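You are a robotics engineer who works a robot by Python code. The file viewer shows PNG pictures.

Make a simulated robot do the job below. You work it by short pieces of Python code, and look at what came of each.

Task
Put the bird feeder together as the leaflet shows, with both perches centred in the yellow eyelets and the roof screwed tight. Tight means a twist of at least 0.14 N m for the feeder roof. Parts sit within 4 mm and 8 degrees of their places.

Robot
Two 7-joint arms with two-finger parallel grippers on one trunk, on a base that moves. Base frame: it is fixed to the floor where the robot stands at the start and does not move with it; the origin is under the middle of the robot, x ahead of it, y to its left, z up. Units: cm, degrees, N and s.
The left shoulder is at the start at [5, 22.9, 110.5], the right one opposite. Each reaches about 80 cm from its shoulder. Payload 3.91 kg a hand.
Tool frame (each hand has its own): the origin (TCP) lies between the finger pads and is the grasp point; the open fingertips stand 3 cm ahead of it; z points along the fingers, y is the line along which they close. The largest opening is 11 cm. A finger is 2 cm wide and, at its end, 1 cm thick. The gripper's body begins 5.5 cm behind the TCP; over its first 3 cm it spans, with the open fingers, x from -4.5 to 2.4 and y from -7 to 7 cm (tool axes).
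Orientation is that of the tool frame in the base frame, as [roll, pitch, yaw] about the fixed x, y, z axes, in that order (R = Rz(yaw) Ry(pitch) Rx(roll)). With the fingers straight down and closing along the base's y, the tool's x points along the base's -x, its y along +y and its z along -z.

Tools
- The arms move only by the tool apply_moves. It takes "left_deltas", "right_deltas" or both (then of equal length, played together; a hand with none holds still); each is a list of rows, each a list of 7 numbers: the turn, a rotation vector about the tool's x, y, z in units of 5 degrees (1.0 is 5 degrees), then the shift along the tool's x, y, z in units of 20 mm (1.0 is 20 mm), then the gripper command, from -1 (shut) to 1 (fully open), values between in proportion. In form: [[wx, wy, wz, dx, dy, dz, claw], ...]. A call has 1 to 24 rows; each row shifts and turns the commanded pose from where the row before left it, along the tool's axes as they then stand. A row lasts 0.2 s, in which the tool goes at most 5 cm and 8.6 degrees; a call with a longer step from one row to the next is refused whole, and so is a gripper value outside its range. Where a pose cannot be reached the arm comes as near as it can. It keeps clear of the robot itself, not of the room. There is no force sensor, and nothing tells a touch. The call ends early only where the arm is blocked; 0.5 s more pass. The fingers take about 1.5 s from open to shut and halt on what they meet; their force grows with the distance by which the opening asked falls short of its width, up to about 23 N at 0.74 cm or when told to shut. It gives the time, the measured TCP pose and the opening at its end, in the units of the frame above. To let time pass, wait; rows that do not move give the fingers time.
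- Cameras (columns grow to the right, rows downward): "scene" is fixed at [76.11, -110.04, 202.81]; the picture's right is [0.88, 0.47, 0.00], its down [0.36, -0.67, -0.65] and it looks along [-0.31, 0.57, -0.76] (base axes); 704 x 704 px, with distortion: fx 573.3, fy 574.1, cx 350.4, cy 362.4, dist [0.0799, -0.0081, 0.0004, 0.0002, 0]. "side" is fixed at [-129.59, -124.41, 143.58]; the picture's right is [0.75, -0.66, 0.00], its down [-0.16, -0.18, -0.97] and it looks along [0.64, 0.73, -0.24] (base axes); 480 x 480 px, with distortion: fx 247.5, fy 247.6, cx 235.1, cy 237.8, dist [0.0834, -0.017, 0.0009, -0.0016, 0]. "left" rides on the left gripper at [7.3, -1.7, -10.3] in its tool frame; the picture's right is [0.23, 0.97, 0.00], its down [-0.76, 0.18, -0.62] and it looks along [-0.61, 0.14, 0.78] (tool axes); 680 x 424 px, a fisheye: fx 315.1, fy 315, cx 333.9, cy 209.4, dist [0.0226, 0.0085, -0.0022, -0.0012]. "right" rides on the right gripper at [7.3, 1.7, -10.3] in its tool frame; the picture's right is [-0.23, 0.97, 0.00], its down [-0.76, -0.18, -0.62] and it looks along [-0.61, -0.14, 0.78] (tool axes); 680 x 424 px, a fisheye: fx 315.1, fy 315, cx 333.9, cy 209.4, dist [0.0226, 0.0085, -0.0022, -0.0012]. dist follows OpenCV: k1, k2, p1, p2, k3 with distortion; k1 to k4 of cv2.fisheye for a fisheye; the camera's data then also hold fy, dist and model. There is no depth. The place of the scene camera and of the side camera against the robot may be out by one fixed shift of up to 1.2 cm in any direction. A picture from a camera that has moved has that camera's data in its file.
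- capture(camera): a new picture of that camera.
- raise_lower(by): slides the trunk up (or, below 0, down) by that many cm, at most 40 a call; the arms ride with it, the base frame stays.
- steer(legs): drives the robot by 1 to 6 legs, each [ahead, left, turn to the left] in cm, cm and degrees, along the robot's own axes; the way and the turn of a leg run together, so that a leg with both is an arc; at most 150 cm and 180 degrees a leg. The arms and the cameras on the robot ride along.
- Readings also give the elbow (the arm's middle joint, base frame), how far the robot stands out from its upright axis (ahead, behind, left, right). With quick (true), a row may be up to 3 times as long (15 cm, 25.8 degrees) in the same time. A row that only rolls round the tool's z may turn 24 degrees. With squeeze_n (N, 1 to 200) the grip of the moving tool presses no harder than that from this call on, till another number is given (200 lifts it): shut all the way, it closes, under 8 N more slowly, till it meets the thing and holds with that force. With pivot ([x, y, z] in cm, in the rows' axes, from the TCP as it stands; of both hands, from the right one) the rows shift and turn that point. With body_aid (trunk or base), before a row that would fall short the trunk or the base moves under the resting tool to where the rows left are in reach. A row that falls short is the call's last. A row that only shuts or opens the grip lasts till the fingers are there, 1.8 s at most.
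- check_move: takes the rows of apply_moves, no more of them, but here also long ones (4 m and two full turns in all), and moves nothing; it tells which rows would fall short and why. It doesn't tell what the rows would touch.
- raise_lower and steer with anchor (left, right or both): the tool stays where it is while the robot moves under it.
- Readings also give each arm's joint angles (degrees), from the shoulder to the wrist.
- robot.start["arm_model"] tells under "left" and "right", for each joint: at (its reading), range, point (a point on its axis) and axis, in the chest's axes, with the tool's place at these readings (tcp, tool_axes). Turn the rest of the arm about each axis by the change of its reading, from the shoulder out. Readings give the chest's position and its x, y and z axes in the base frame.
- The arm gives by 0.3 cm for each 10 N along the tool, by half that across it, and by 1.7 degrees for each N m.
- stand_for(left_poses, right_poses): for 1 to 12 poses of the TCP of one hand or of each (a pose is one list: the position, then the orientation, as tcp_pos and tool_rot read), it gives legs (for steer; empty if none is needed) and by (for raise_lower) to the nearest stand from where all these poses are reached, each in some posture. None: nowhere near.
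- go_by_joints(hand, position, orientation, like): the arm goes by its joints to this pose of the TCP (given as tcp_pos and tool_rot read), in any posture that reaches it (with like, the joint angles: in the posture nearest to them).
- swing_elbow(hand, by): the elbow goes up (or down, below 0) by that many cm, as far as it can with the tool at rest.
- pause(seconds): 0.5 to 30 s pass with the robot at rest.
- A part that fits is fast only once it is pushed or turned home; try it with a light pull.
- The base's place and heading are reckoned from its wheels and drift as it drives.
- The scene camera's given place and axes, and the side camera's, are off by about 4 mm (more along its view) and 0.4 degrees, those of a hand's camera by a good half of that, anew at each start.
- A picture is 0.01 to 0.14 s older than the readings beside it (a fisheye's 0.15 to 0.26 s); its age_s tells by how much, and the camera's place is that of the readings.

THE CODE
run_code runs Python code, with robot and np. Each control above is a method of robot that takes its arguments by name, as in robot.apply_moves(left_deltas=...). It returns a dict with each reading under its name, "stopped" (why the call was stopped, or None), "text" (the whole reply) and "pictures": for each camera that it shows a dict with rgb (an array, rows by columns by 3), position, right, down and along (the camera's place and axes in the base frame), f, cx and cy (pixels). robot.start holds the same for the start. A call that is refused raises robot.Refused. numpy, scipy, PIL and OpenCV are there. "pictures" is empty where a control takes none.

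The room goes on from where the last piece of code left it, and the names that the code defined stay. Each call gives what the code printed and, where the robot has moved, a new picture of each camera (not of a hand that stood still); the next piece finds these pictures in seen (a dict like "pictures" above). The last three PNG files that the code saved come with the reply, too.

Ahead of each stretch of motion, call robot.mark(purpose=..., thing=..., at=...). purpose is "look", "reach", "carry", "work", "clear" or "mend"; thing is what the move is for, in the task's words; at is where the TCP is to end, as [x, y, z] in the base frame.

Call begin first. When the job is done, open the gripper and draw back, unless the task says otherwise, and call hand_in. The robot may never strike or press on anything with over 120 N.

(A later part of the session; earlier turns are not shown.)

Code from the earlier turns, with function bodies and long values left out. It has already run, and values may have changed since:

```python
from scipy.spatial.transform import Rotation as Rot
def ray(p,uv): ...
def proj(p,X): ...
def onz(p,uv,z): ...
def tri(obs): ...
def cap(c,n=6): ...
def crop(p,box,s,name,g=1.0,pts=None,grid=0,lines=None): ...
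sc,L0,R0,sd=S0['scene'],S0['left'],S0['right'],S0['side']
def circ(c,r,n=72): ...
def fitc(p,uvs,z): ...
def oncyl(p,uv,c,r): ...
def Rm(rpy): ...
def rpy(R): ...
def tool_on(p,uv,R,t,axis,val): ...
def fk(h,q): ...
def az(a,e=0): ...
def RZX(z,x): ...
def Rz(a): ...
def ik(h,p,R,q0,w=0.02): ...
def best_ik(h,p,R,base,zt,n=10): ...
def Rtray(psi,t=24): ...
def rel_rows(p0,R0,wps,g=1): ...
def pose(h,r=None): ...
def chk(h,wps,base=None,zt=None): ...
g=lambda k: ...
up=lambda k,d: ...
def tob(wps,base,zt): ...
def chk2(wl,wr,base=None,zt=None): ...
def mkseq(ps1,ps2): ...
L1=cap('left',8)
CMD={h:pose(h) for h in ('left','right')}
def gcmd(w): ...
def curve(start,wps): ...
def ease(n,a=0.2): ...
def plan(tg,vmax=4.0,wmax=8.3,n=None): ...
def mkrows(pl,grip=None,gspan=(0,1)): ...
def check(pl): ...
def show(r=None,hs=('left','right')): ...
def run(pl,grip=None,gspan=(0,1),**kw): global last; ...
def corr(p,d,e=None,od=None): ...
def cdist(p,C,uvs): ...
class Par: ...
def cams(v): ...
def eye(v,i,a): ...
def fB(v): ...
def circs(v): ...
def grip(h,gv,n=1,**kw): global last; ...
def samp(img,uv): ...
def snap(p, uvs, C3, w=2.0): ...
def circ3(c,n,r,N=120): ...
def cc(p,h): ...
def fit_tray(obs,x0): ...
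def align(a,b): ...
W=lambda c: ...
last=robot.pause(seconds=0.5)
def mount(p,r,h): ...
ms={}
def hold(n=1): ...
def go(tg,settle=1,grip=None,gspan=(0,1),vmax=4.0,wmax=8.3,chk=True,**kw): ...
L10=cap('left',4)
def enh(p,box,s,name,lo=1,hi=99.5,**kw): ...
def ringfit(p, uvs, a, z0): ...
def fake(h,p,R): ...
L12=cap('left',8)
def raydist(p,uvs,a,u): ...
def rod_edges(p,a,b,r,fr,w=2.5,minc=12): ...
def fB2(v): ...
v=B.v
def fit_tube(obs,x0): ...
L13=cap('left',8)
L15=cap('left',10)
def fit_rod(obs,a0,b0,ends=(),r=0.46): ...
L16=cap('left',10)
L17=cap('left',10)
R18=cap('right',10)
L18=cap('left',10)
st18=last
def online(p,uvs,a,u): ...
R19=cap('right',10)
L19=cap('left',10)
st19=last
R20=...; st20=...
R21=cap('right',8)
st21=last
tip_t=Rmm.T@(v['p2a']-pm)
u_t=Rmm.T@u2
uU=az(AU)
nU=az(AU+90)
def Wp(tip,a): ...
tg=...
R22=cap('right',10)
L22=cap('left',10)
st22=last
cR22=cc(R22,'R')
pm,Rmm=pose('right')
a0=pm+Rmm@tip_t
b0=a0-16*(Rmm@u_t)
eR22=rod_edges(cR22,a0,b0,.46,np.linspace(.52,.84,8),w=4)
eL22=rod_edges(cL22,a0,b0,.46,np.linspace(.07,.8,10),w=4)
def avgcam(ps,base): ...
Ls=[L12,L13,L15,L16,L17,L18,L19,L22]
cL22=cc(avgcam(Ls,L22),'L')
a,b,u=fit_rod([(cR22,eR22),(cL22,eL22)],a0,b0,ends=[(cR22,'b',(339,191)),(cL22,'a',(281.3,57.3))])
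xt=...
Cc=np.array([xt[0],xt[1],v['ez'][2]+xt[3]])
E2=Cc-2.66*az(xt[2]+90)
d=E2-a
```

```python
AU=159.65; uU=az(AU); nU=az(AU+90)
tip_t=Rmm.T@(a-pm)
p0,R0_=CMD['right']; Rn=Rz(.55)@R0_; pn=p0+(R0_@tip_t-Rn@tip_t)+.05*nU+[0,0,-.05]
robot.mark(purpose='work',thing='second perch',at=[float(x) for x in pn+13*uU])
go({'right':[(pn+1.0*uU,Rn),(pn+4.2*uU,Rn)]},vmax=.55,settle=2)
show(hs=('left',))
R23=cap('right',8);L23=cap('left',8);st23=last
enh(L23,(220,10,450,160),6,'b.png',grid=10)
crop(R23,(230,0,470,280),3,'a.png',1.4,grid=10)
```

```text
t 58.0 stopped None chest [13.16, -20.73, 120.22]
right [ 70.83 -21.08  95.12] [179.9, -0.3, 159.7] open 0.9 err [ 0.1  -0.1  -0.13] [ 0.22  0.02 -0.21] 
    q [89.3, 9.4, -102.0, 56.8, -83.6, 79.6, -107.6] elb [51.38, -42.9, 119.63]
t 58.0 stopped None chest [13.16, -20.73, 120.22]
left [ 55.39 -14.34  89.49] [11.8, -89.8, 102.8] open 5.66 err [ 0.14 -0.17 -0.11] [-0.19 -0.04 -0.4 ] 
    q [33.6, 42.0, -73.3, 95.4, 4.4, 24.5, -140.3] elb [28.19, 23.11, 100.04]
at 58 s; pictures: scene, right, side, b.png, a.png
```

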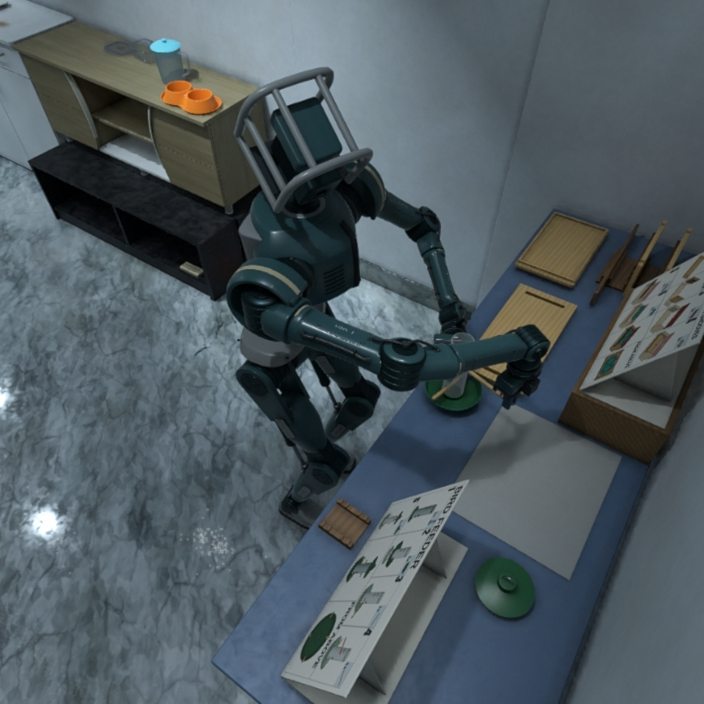

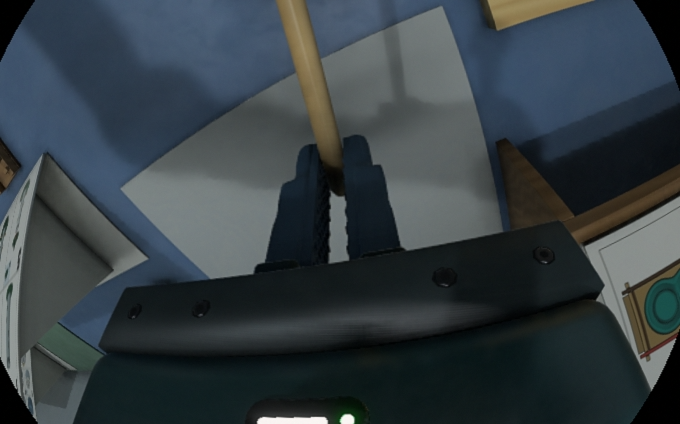

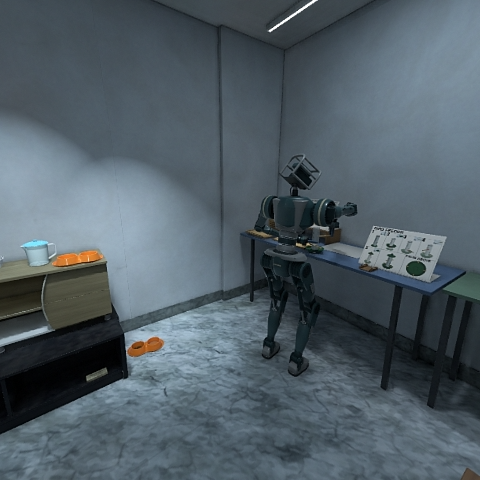

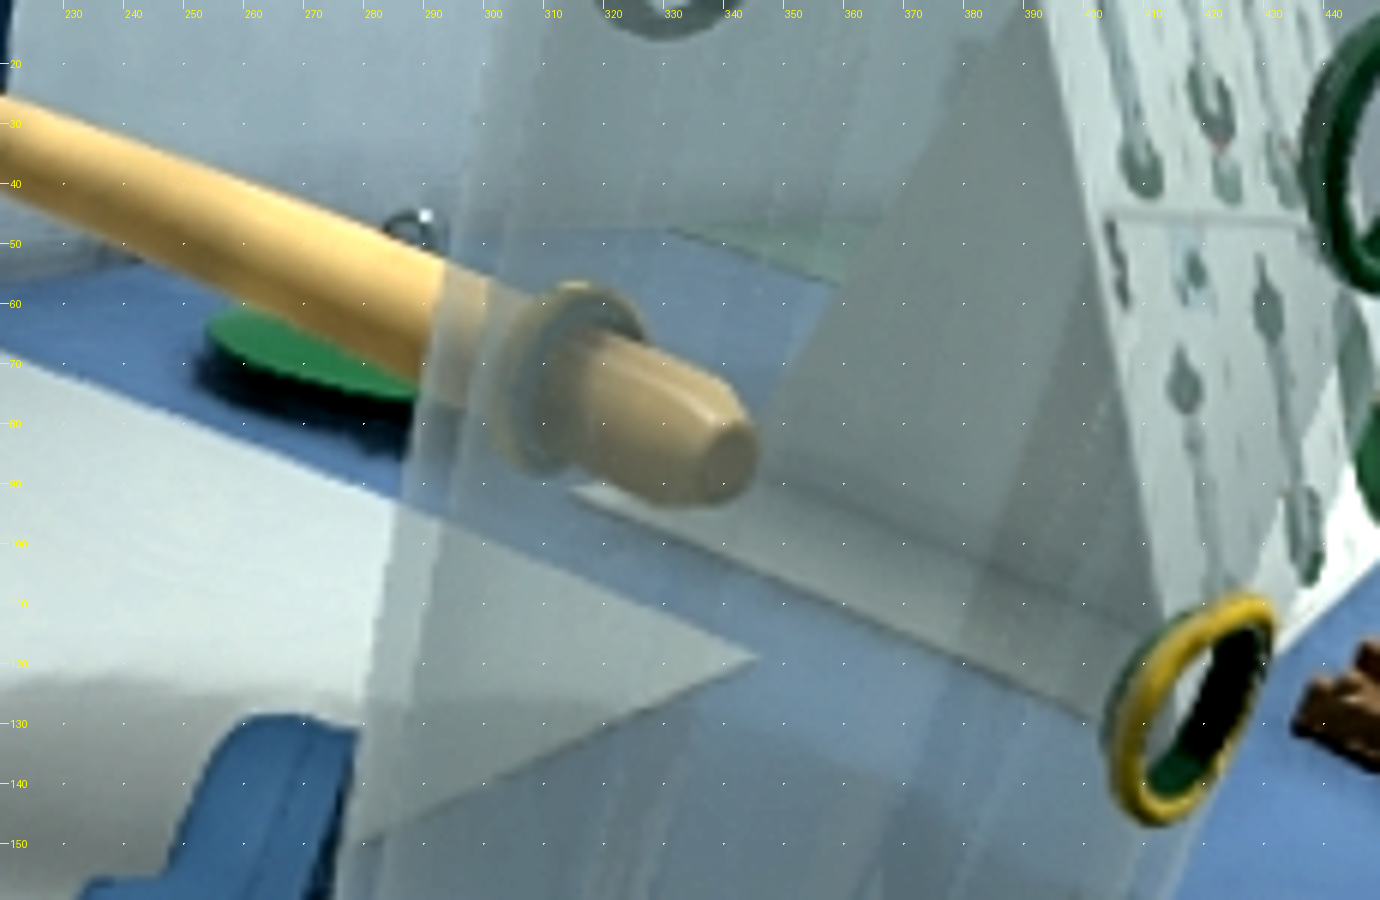

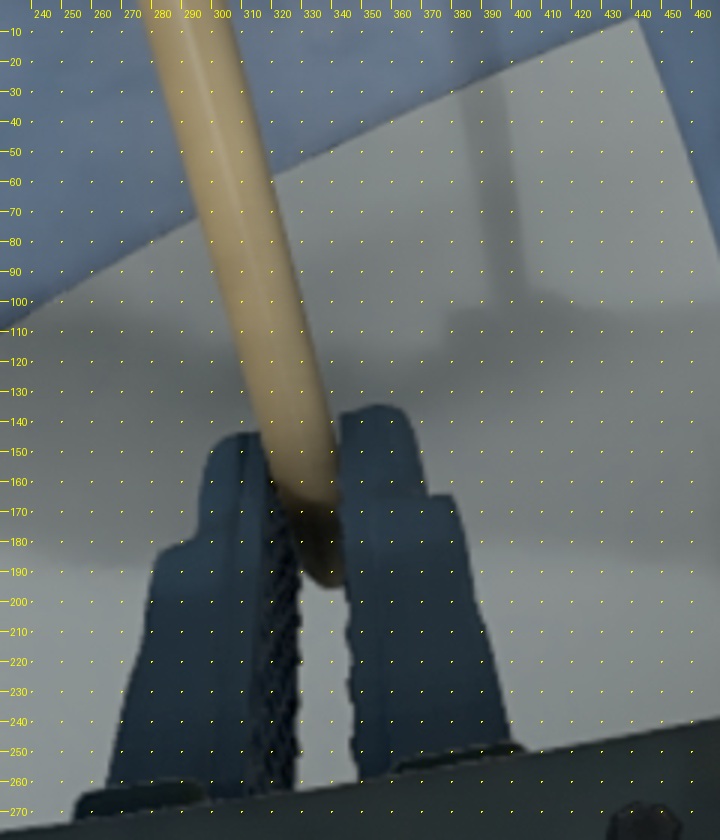

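```python
def mids(p,rows=(5,30,60,90,120)):
    e=rod_edges(dict(cR22,rgb=p['rgb']),a,b,.46,[.52,.6,.7,.8],w=5,minc=3); return np.round(e.reshape(-1,2,2).mean(1),1)
print(mids(R22),mids(R23))
dpx=(mids(R23)-mids(R22))[0,0]; dl=dpx*11.6/315*12.7/6.6; print('deflection at eyelet',dl)
p0,R0_=CMD['right']; pn=p0-np.clip(dl,-.15,.15)*nU
tipalong=-2.66-2.355+4.2; adv=7.5-tipalong; print(adv)
go({'right':[(pn+.8*uU,R0_),(pn+adv*uU,R0_)]},vmax=.6,settle=2)
show(hs=('left',))
R24=cap('right',8);L24=cap('left',8);st24=last
print(mids(R24))
enh(L24,(220,10,640,300),3.3,'b.png',grid=10)
crop(R24,(170,0,470,280),4,'a.png',1.4,grid=10)
```

```text
[[293.3  14.3]
 [302.7  48.2]
 [313.9  88.7]
 [323.1 126.4]] [[294.3  14. ]
 [302.4  48.3]
 [314.1  88.6]
 [323.  126.4]]
deflection at eyelet 0.07086099086099086
8.315000000000001
t 61.9 stopped None chest [13.16, -20.73, 120.27]
right [ 63.04 -18.1   95.09] [179.9, -0.3, 159.8] open 0.9 err [ 0.09 -0.08 -0.16] [ 0.22  0.03 -0.11] 
    q [91.8, 12.6, -103.9, 77.8, -85.1, 77.1, -90.1] elb [51.16, -44.92, 120.42]
t 61.9 stopped None chest [13.16, -20.73, 120.27]
left [ 55.39 -14.33  89.49] [8.4, -89.8, 106.4] open 5.66 err [ 0.14 -0.16 -0.11] [-0.19 -0.06 -0.2 ] 
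    q [33.5, 42.0, -73.3, 95.3, 4.4, 24.6, -140.4] elb [28.07, 23.25, 100.33]
Traceback (most recent call last):
  File "code53", line 11, in <module>
    print(mids(R24))
          ~~~~^^^^^
  File "code53", line 3, in mids
    e=rod_edges(dict(cR22,rgb=p['rgb']),a,b,.46,[.52,.6,.7,.8],w=5,minc=3); return np.round(e.reshape(-1,2,2).mean(1),1)
                                                                                            ~~~~~~~~~^^^^^^^^
ValueError: cannot reshape array of size 14 into shape (2,2)
at 62 s; pictures: scene, right, left, side
```

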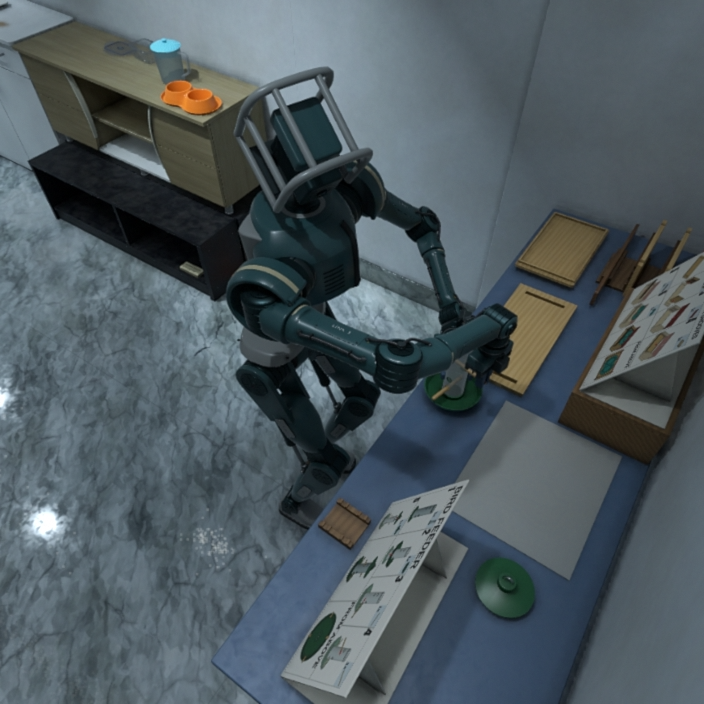

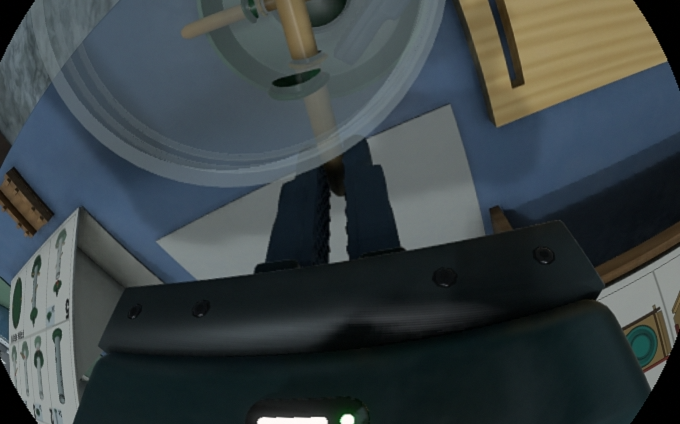

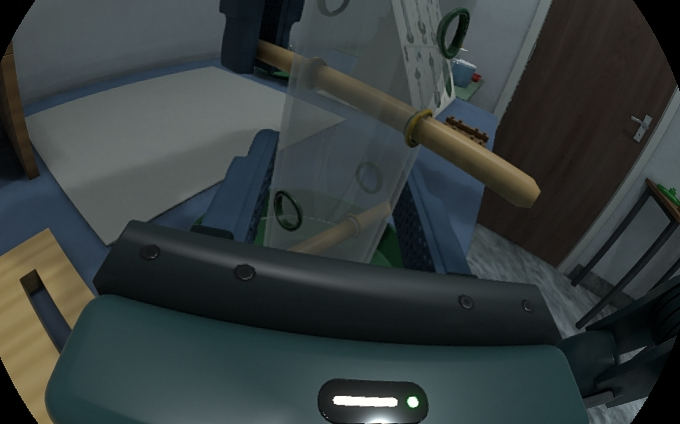

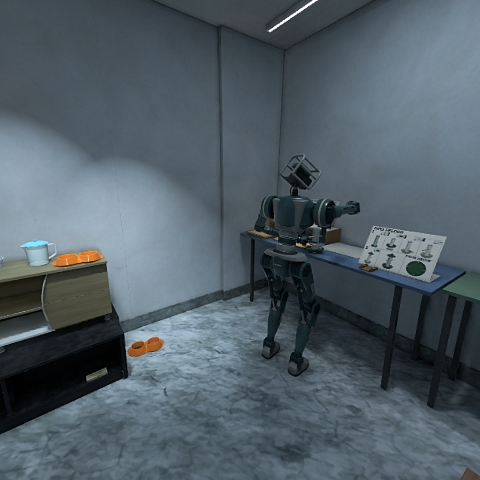

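```python
crop(L24,(400,90,560,230),7,'b.png',1.4,grid=10)
crop(R24,(160,0,400,210),5,'a.png',1.5,grid=10)
crop(R24,(20,0,470,210),3,'c.png',1.5,grid=10)
```

```text
at 62 s; pictures: b.png, a.png, c.png
```

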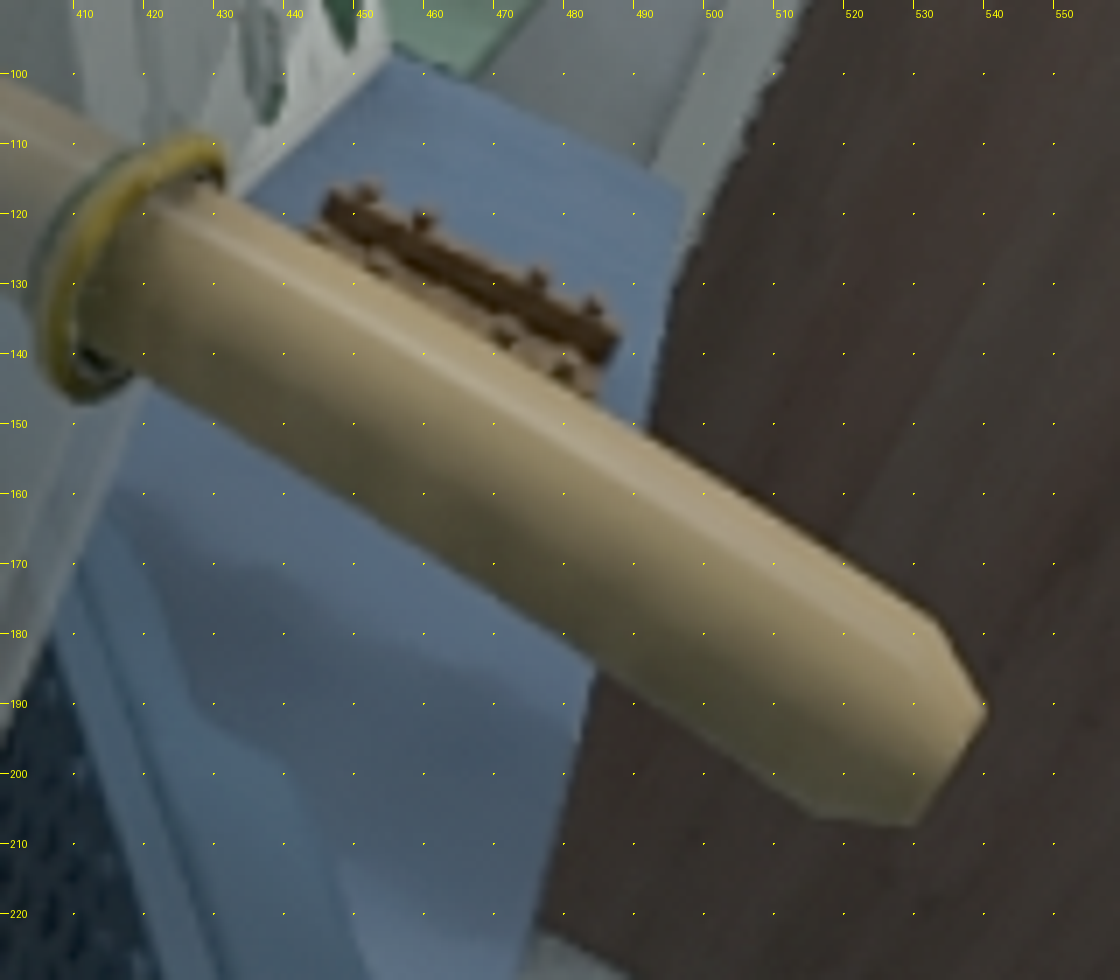

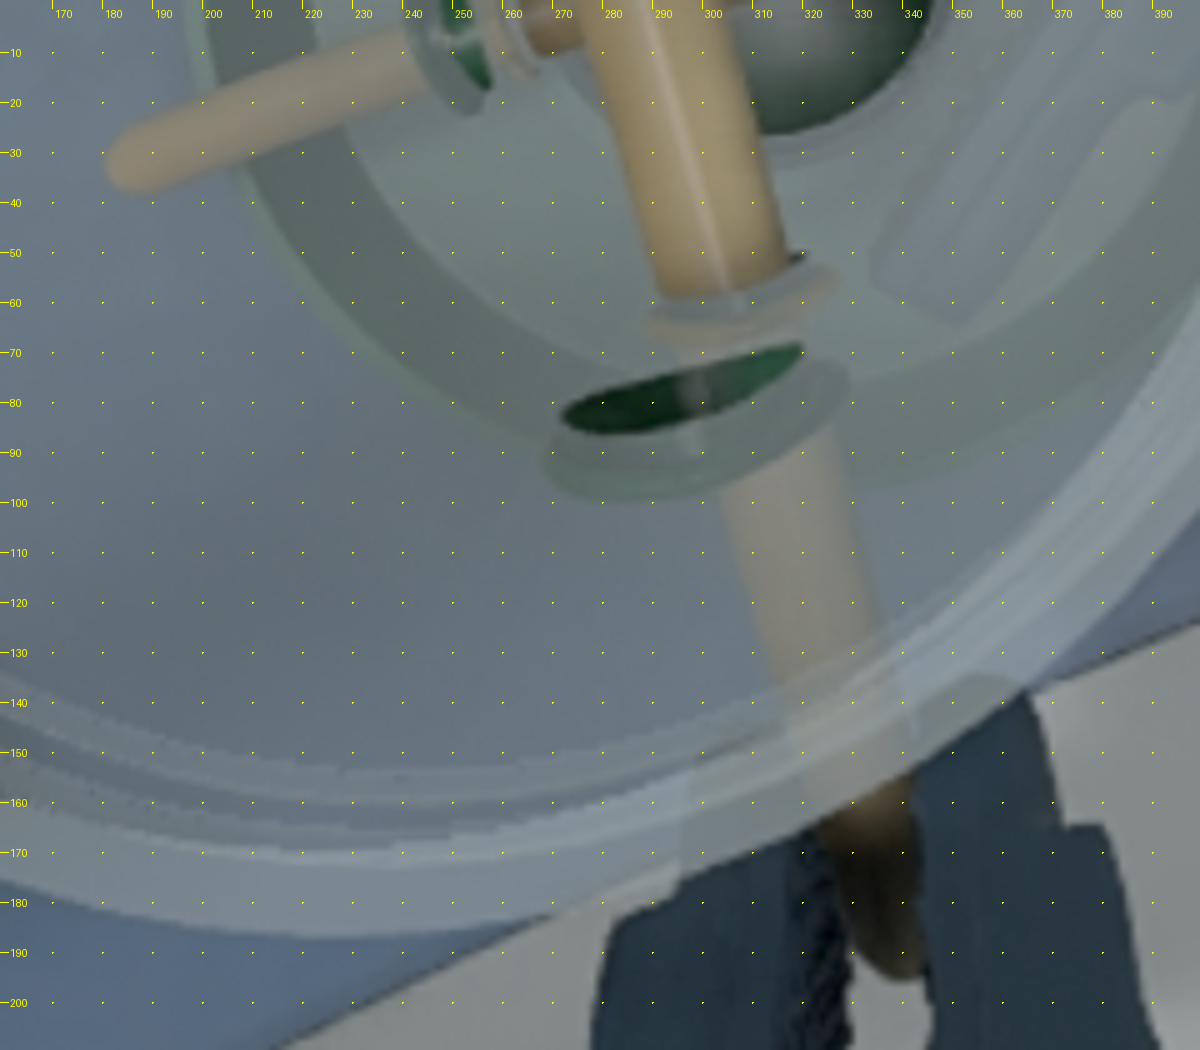

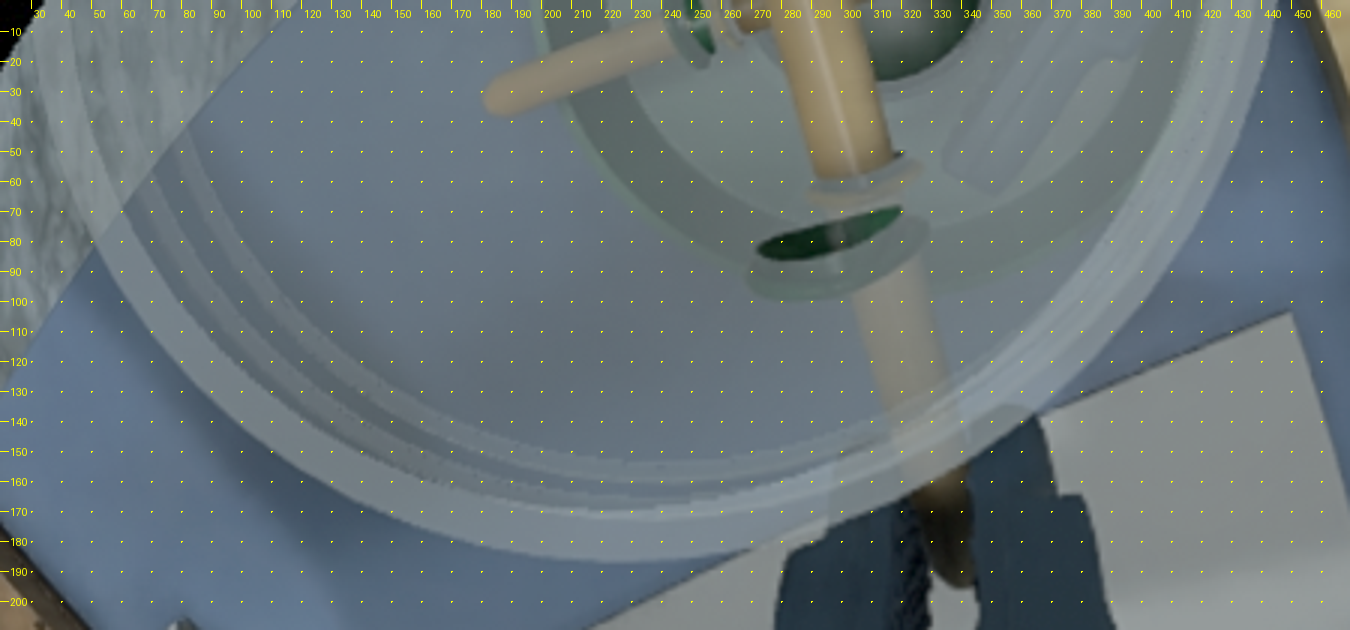

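```python
cR24=cc(R24,'R'); cL24=cc(avgcam(Ls,L24),'L')
print('tip from centre (left cam)',online(cL24,[(535.3,199.3),(418,128),(315,72.3)],Cc,uU))
mouth=[(36,40),(45,70),(60,95),(80,120),(110,148),(150,172),(190,183.5),(230,187),(270,182.5),(300,174),(340,155),(366,138),(400,103),(425,60),(442,15)]
for z in (101.3,101.45,101.6): print(z,fitc(cR24,mouth,z))
print('rear (right cam)',online(cR24,[(339,191),(307,60)],Cc,uU))
print('lower perch end',online(cR24,[(181.5,33),(261,7)],np.array([Cc[0],Cc[1],85.53]),az(69.65)))
pm,Rmm=pose('right'); print('by arm',(pm+Rmm@tip_t-Cc)@uU)
```

```text
tip from centre (left cam) [ 7.19459105  2.68798624 -2.68415312]
101.3 (array([ 56.04, -15.55,   2.83]), np.float64(0.01))
101.45 (array([ 56.08, -15.5 ,   2.72]), np.float64(0.01))
101.6 (array([ 56.12, -15.46,   2.6 ]), np.float64(0.01))
rear (right cam) [-8.53142087 -2.63608841]
lower perch end [-8.07321087 -2.73039513]
by arm 7.544888555899977
at 62 s; pictures: none, as the robot has not moved
```

```python
p0,R0_=CMD['right']
go({'right':[(p0+.64*uU+[0,0,.03],R0_)]},vmax=.3,settle=1)
robot.mark(purpose='clear',thing='second perch',at=[float(x) for x in p0-4*uU+[0,0,3]])
grip('right',gcmd(2.6))
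R25=cap('right',8);L25=cap('left',8);st25=last
crop(L25,(200,10,580,240),3.6,'b.png',1.4,grid=10)
crop(R25,(160,0,400,210),5,'a.png',1.5,grid=10)
```

```text
t 62.8 stopped None chest [13.16, -20.74, 120.27]
right [ 62.64 -17.88  95.34] [179.9, -0.2, 160.0] open 0.9 err [ 0.29 -0.08  0.06] [ 0.19 -0.07  0.09] 
    q [92.0, 12.6, -103.9, 79.0, -85.2, 77.1, -89.0] elb [51.02, -45.0, 120.69]
t 63.6 stopped None chest [13.16, -20.74, 120.27]
right [ 62.65 -17.88  95.35] [179.9, -0.2, 160.0] open 2.59 err [ 0.3  -0.08  0.07] [ 0.19 -0.07  0.09] 
    q [92.0, 12.6, -103.9, 79.0, -85.2, 77.1, -89.0] elb [51.02, -45.0, 120.69]
at 64 s; pictures: scene, right, left, side, b.png, a.png
```

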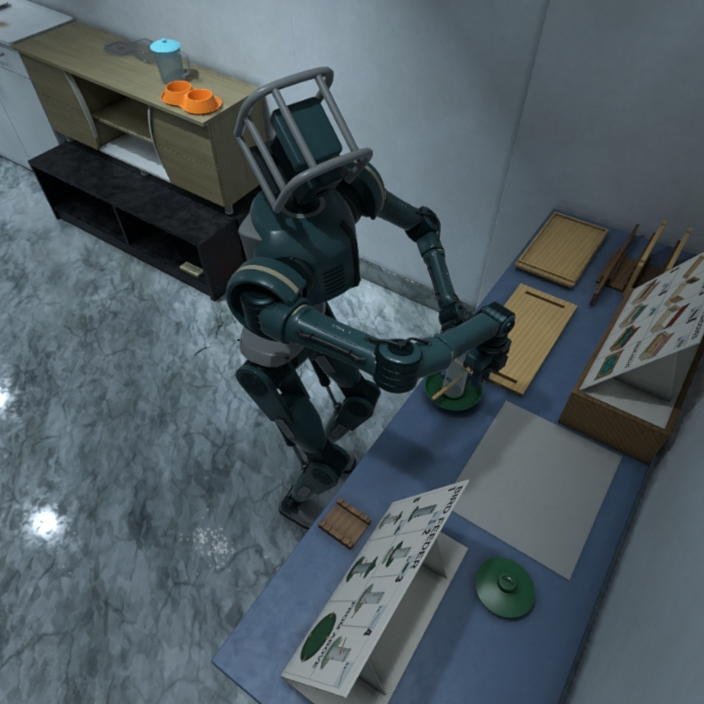

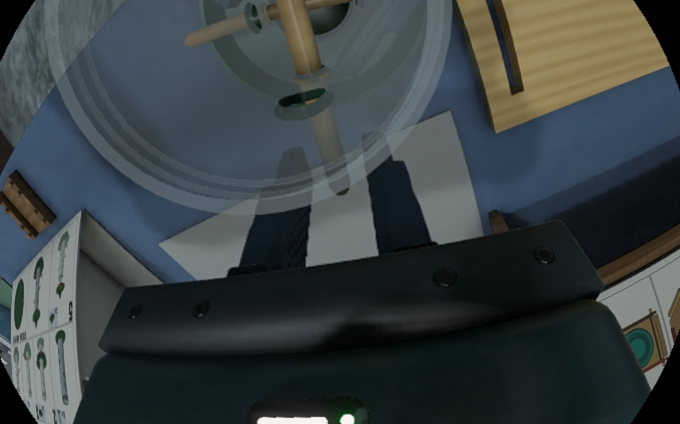

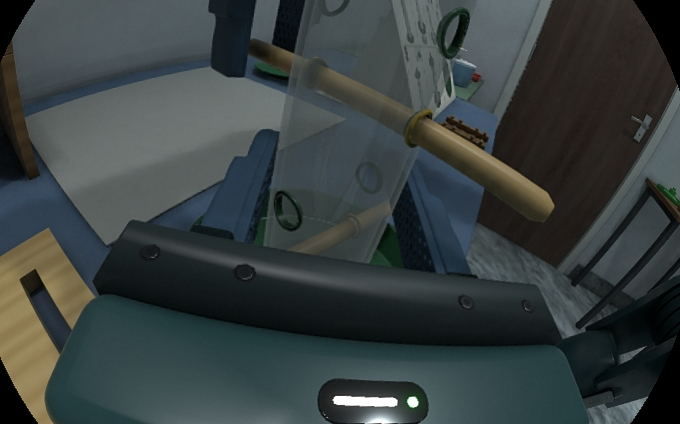

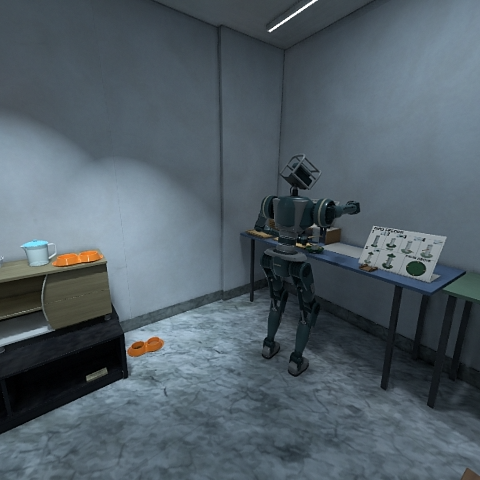

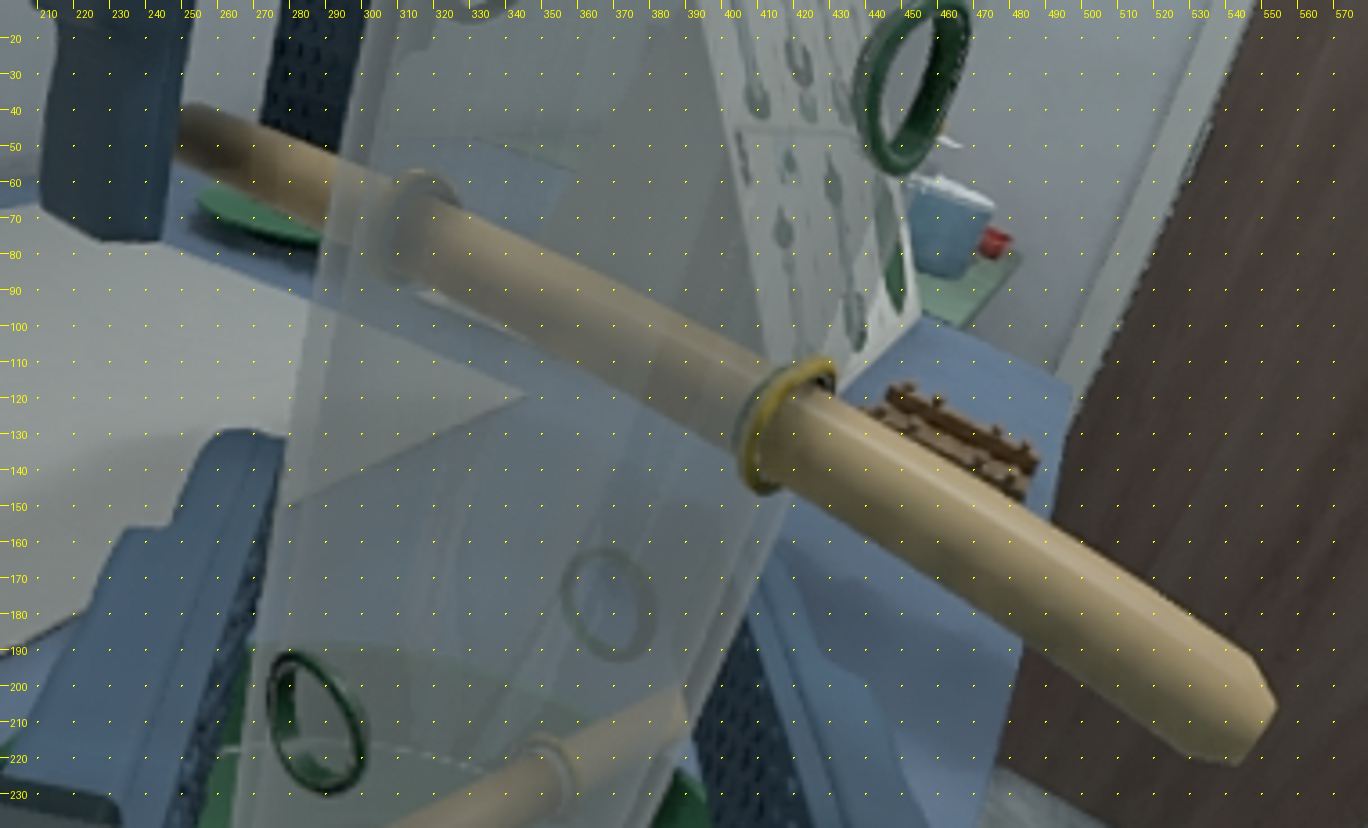

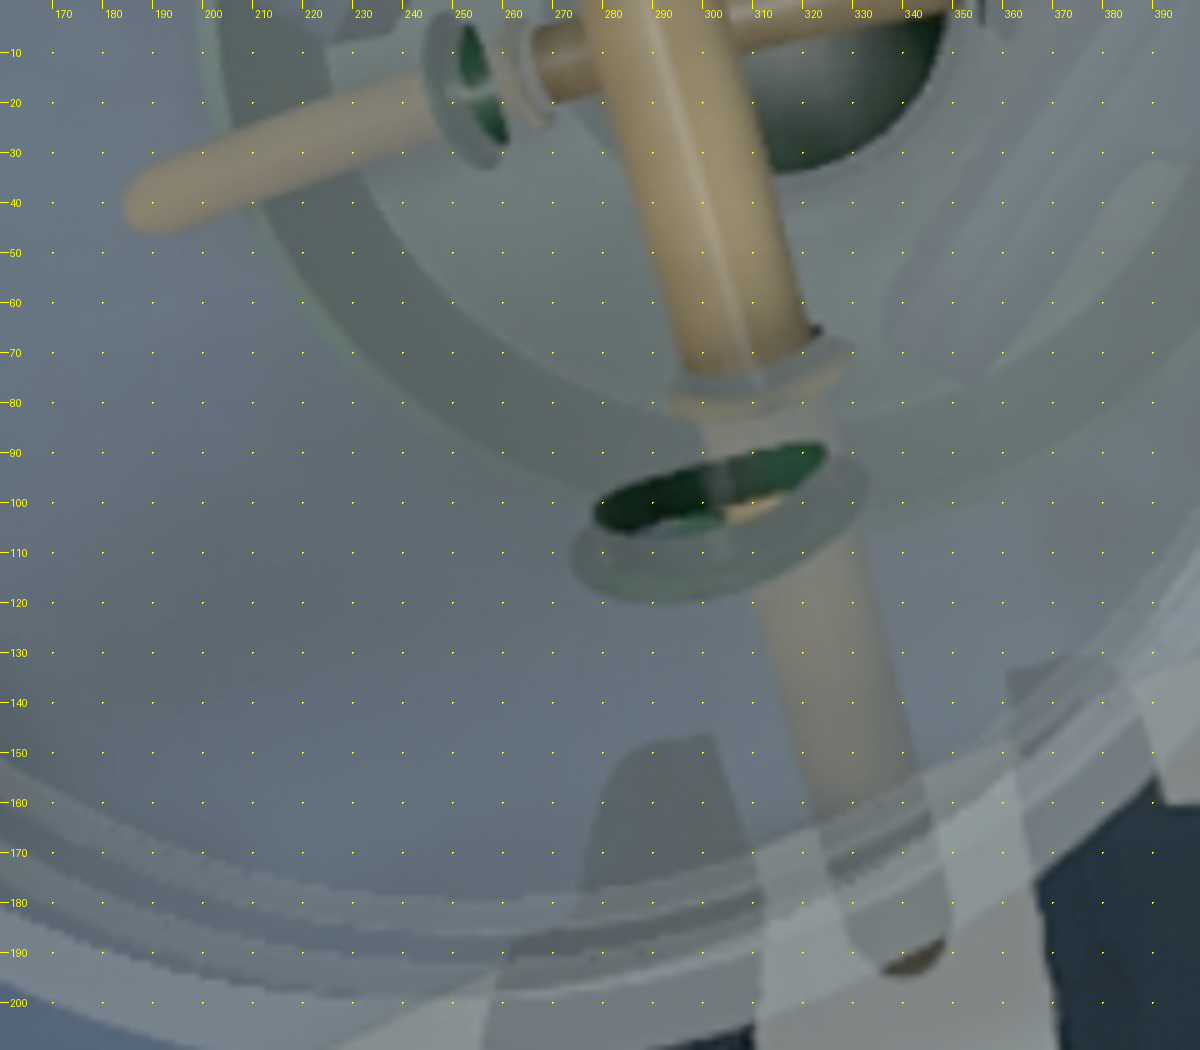

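```python
cR25=cc(R25,'R'); cL25=cc(avgcam(Ls,L25),'L')
print('tip',online(cL25,[(548.3,214)],Cc,uU),'rear/eyelet',online(cR25,[(340.7,190.5),(311.5,75)],Cc,uU),'lower',online(cR25,[(185,41),(264,14.5)],np.array([Cc[0],Cc[1],85.53]),az(69.65)))
Rr_=RZX([0,0,-1],az(160)); Rs_=RZX([0,0,-1],az(255))
seqr=[(np.array([72,-36,100.]),Rr_),(np.array([83.5,-57.3,93]),Rr_),(np.array([83.5,-57.3,86.4]),Rr_),(np.array([82,-50,95]),Rr_),(np.array([70,-30,110]),RZX([0,0,-1],az(205))),(np.array([56,-15.5,109]),Rs_)]+[(np.array([56,-15.5,107.5]),RZX([0,0,-1],az(255-d))) for d in (80,160,240,320)]
for base,zt in [((19,-20,22),127),((20,-20,22),127),((21,-20,18),127)]:
    print(base,chk2([CMD['left']],seqr,base,zt))
crop(L10,(260,55,320,105),16,'a.png',1.4,grid=5)
crop(L1,(85,145,145,210),14,'b.png',1.4,grid=5)
crop(L13,(245,35,325,90),14,'c.png',1.4,grid=5)
```

```text
tip [7.77759619] rear/eyelet [-7.92321978 -2.58961521] lower [-7.91843968 -2.55645882]
(19, -20, 22) every row is in reach
(20, -20, 22) every row is in reach
(21, -20, 18) every row is in reach
at 64 s; pictures: scene, side, a.png, b.png, c.png
```

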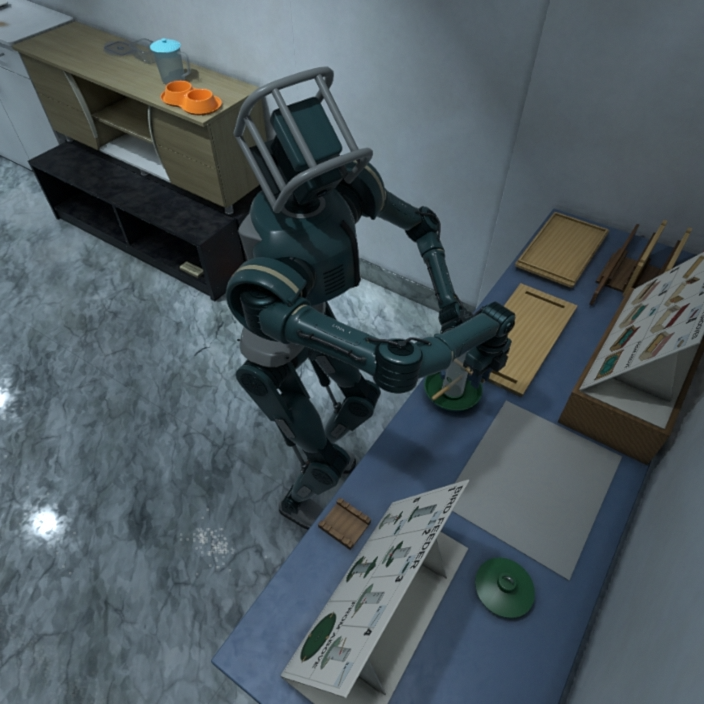

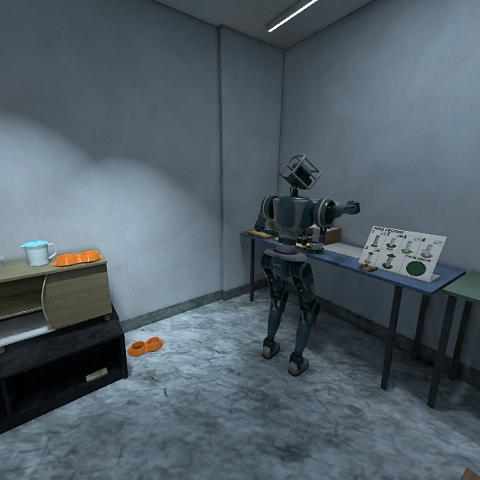

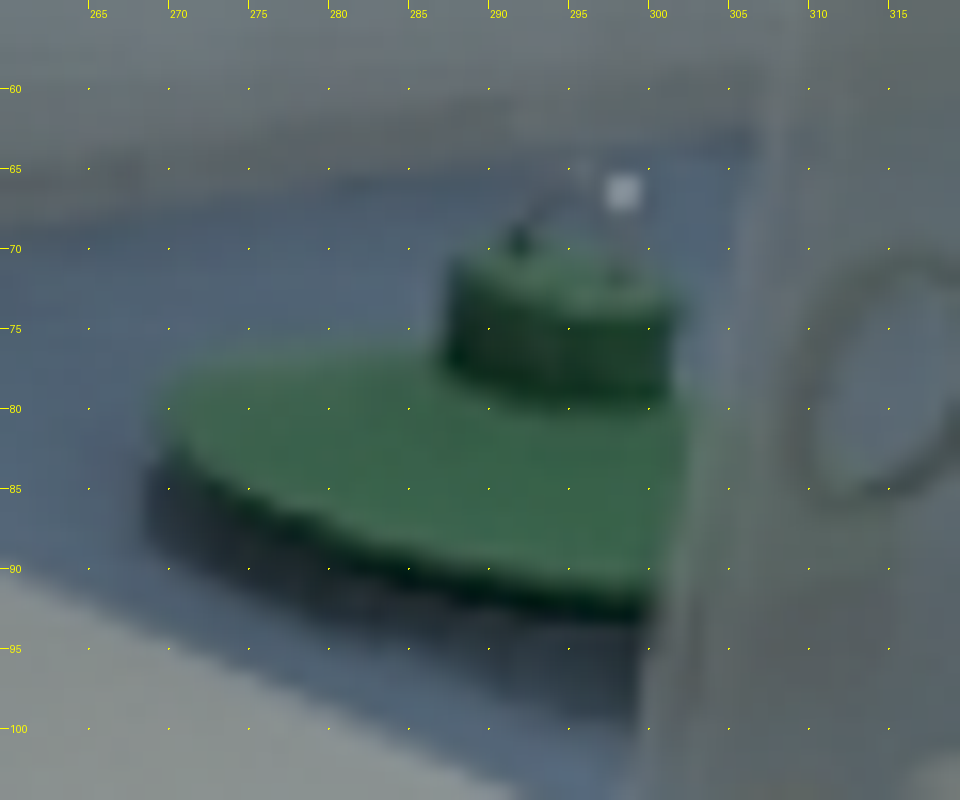

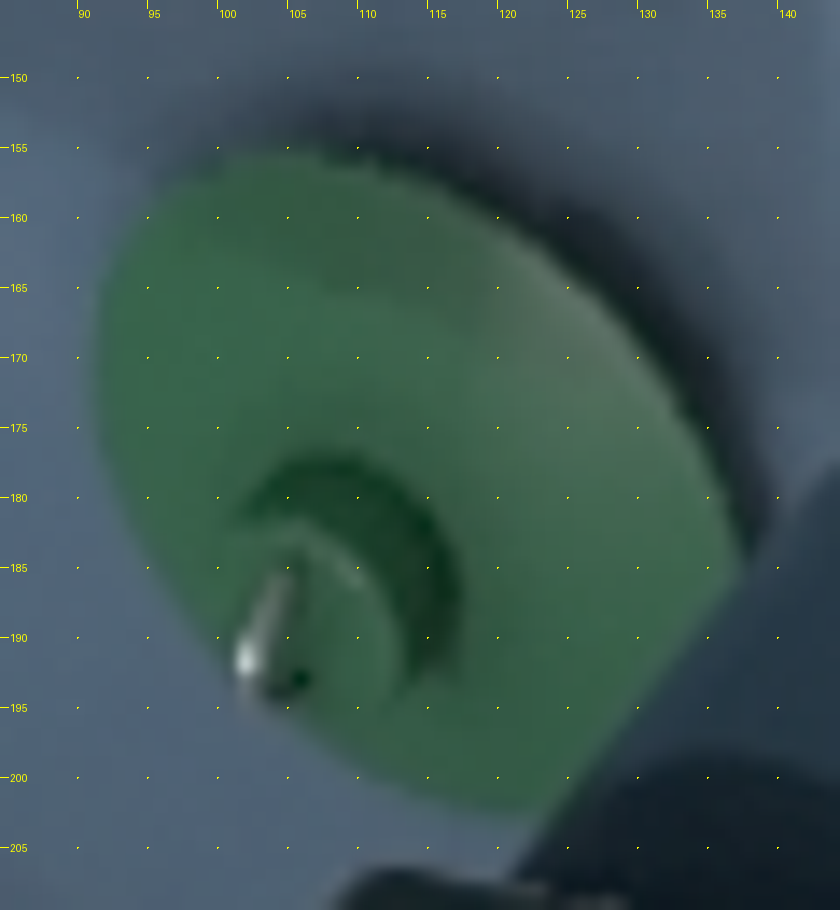

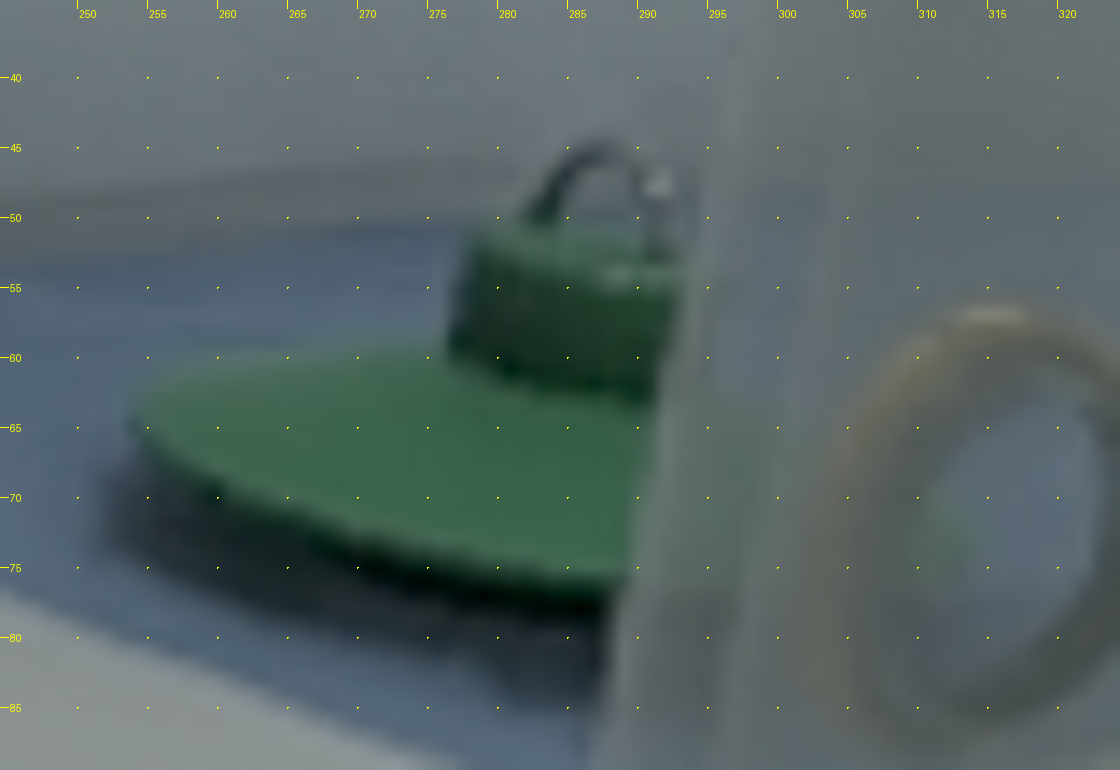

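```python
KT,res=tri([(cc(L10,'L'),(295,71.7)),(cc(L1,'L'),(106,188.5)),(cc(L13,'L'),(286.3,52.3)),(sc,(507,580.8))]); print('knob top',KT,res)
print('knob base',oncyl(cc(L13,'L'),(285,62.5),KT,1.72),'rim',oncyl(cc(L13,'L'),(283,75.7),KT,6),'loop',oncyl(cc(L13,'L'),(287.5,44.7),KT,.1))
p0,R0_=CMD['right']
robot.mark(purpose='reach',thing='feeder roof',at=[83.5,-57.3,86.4])
go({'right':[(p0-2.2*uU+[0,0,1.5],R0_),(np.array([72,-35,100.]),Rr_)]},grip={'right':gcmd(5.5)},gspan=(.3,1),settle=0)
last=robot.steer(legs=[[6.4,-0.8,16.6]],anchor='both'); print(last['text']); show()
```

```text
knob top [ 83.7996225  -57.24311669  84.61162775] [array([ 0.4, -0.3]), array([ 1.4, -0.1]), array([ 1.2, -0.3]), array([0.9, 0.9])]
knob base [(116.7, 82.88), (-56.1, 82.06)] rim [(120.0, 81.44), (-59.5, 78.07)] loop [(30.5, 86.03), (30.5, 86.03)]
t 65.7 stopped None chest [13.1, -20.7, 120.07]
right [ 72.1  -35.07  99.98] [-180.0, -0.2, 160.1] open 5.5 err [ 0.1  -0.07 -0.02] [0.07 0.19 0.1 ] 
    q [96.2, 29.8, -103.3, 68.9, -81.0, 82.6, -116.9] elb [49.15, -54.24, 122.63]
time_s: 68.7
left_tcp_pos: [55.28, -14.2, 89.46]
left_tool_rot: [7.9, -89.7, 107.4]
left_opening: 5.66
left_joint angles: [41.3, 30.6, -86.5, 95.3, -1.0, 23.4, -136.1]
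left_elbow: [27.11, 23.16, 99.0]
right_tcp_pos: [71.92, -34.72, 100.01]
right_tool_rot: [-179.7, 0.0, 160.3]
right_opening: 5.5
right_joint angles: [101.0, 67.2, -105.2, 106.7, -87.3, 84.1, -99.5]
right_elbow: [55.96, -59.97, 122.27]
trunk travel left (down, up): [-42.0, 8.3]
robot x, y, heading: [19.26, -19.93, 22.1]
stands out: [48.7, 29.5, 43.1, 57.3]
chest position: [19.33, -19.9, 119.9]
chest axes: [[0.9261, 0.3773, -0.0001], [-0.3773, 0.9261, -0.0001], [0.0001, 0.0002, 1.0]]
t 68.7 stopped None chest [19.33, -19.9, 119.9]
left [ 55.28 -14.2   89.46] [7.9, -89.7, 107.4] open 5.66 err [ 0.03 -0.03 -0.14] [-0.29 -0.09  0.3 ] 
    q [41.3, 30.6, -86.5, 95.3, -1.0, 23.4, -136.1] elb [27.11, 23.16, 99.0]
right [ 71.92 -34.72 100.01] [-179.7, 0.0, 160.3] open 5.5 err [-0.08  0.28  0.01] [-0.28  0.1   0.3 ] 
    q [101.0, 67.2, -105.2, 106.7, -87.3, 84.1, -99.5] elb [55.96, -59.97, 122.27]
at 69 s; pictures: scene, right, left, side
```

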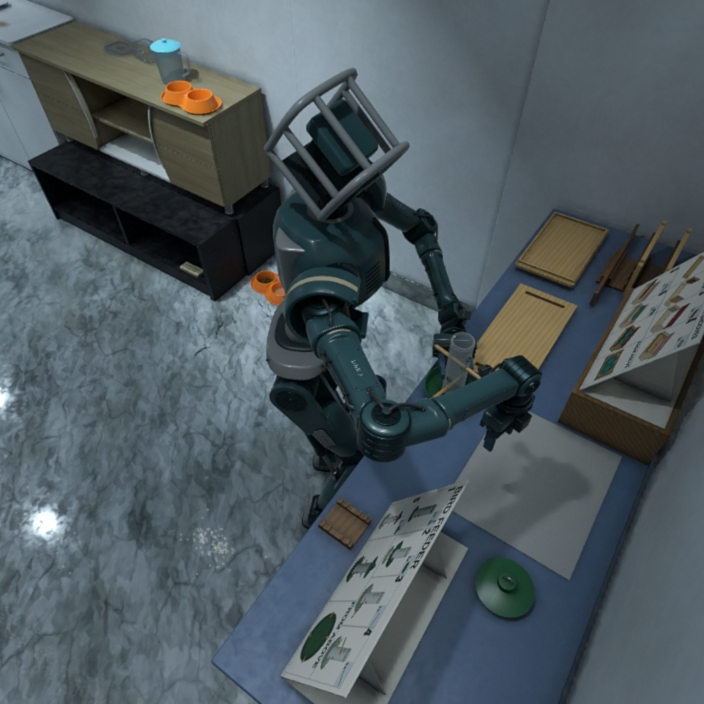

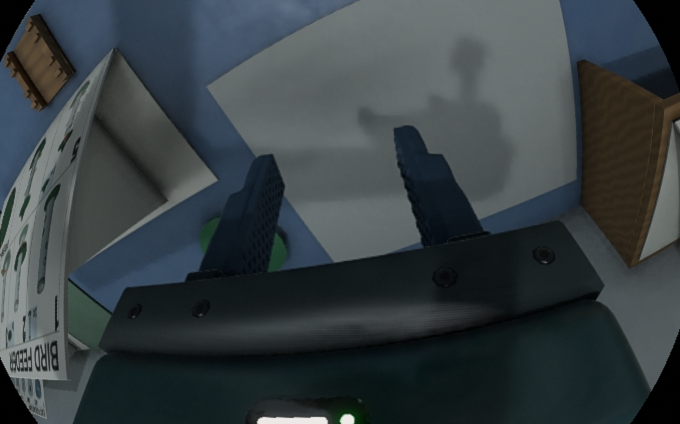

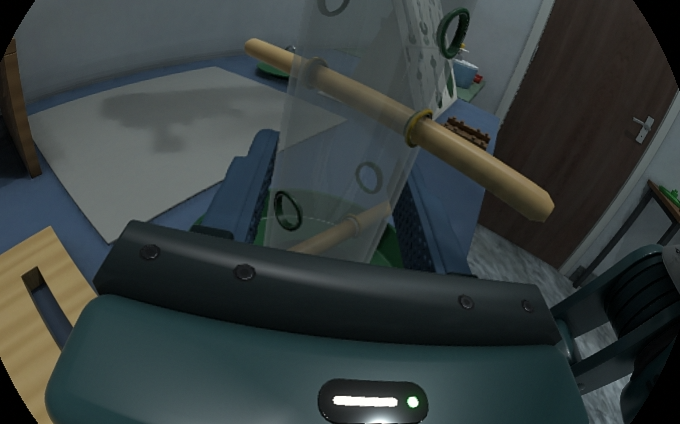

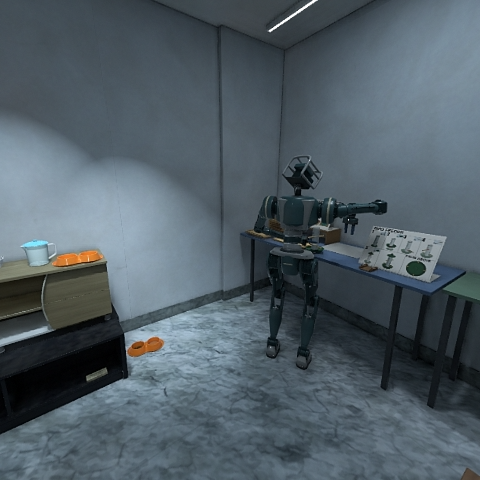

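```python
last=robot.raise_lower(by=6,anchor='both'); show()
CMD['right']=pose('right'); CMD['left']=pose('left')
go({'right':[(np.array([80.5,-48,98.]),Rr_),(np.array([83.7,-57.2,93.]),Rr_)]},vmax=3.0,settle=2)
LE=np.array([[70.2,-52.6,106.7],[66.9,-94.1,106.6]])
def clearance(r=None,p=None):
    r=r or last; t,R=pose('right',r); w=t-19*R[:,2]; e=np.array(r['right_elbow'])
    A=w+np.outer(np.linspace(0,1,60),e-w); Bq=LE[0]+np.outer(np.linspace(0,1,80),LE[1]-LE[0])
    return np.linalg.norm(A[:,None]-Bq[None],axis=2).min()
print('forearm axis to leaflet edge',clearance())
R26=cap('right',8);L26=cap('left',8);st26=last
crop(R26,(200,0,480,270),4.5,'a.png',1.5,grid=10)
```

```text
t 70.0 stopped None chest [19.45, -19.87, 125.76]
left [ 55.28 -14.22  89.46] [1.1, -89.5, 114.2] open 5.66 err [ 0.03 -0.05 -0.14] [-0.46 -0.2   0.3 ] 
    q [36.0, 26.0, -85.7, 82.8, -1.9, 31.7, -140.5] elb [26.17, 20.73, 102.91]
right [ 71.94 -34.71  99.96] [-179.7, -0.1, 160.3] open 5.5 err [-0.06  0.29 -0.04] [-0.25  0.2   0.3 ] 
    q [94.9, 65.9, -108.7, 105.1, -91.7, 76.0, -99.1] elb [56.47, -59.17, 126.31]
t 72.7 stopped None chest [19.33, -19.89, 126.15]
right [ 83.83 -57.21  93.05] [179.8, 0.1, 160.0] open 5.5 err [ 0.13 -0.01  0.05] [ 0.15 -0.16  0.  ] 
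    q [79.9, 66.4, -105.5, 54.6, -78.2, 67.3, -151.5] elb [56.03, -59.25, 122.81]
forearm axis to leaflet edge 10.060591653515079
at 73 s; pictures: scene, right, left, side, a.png
```

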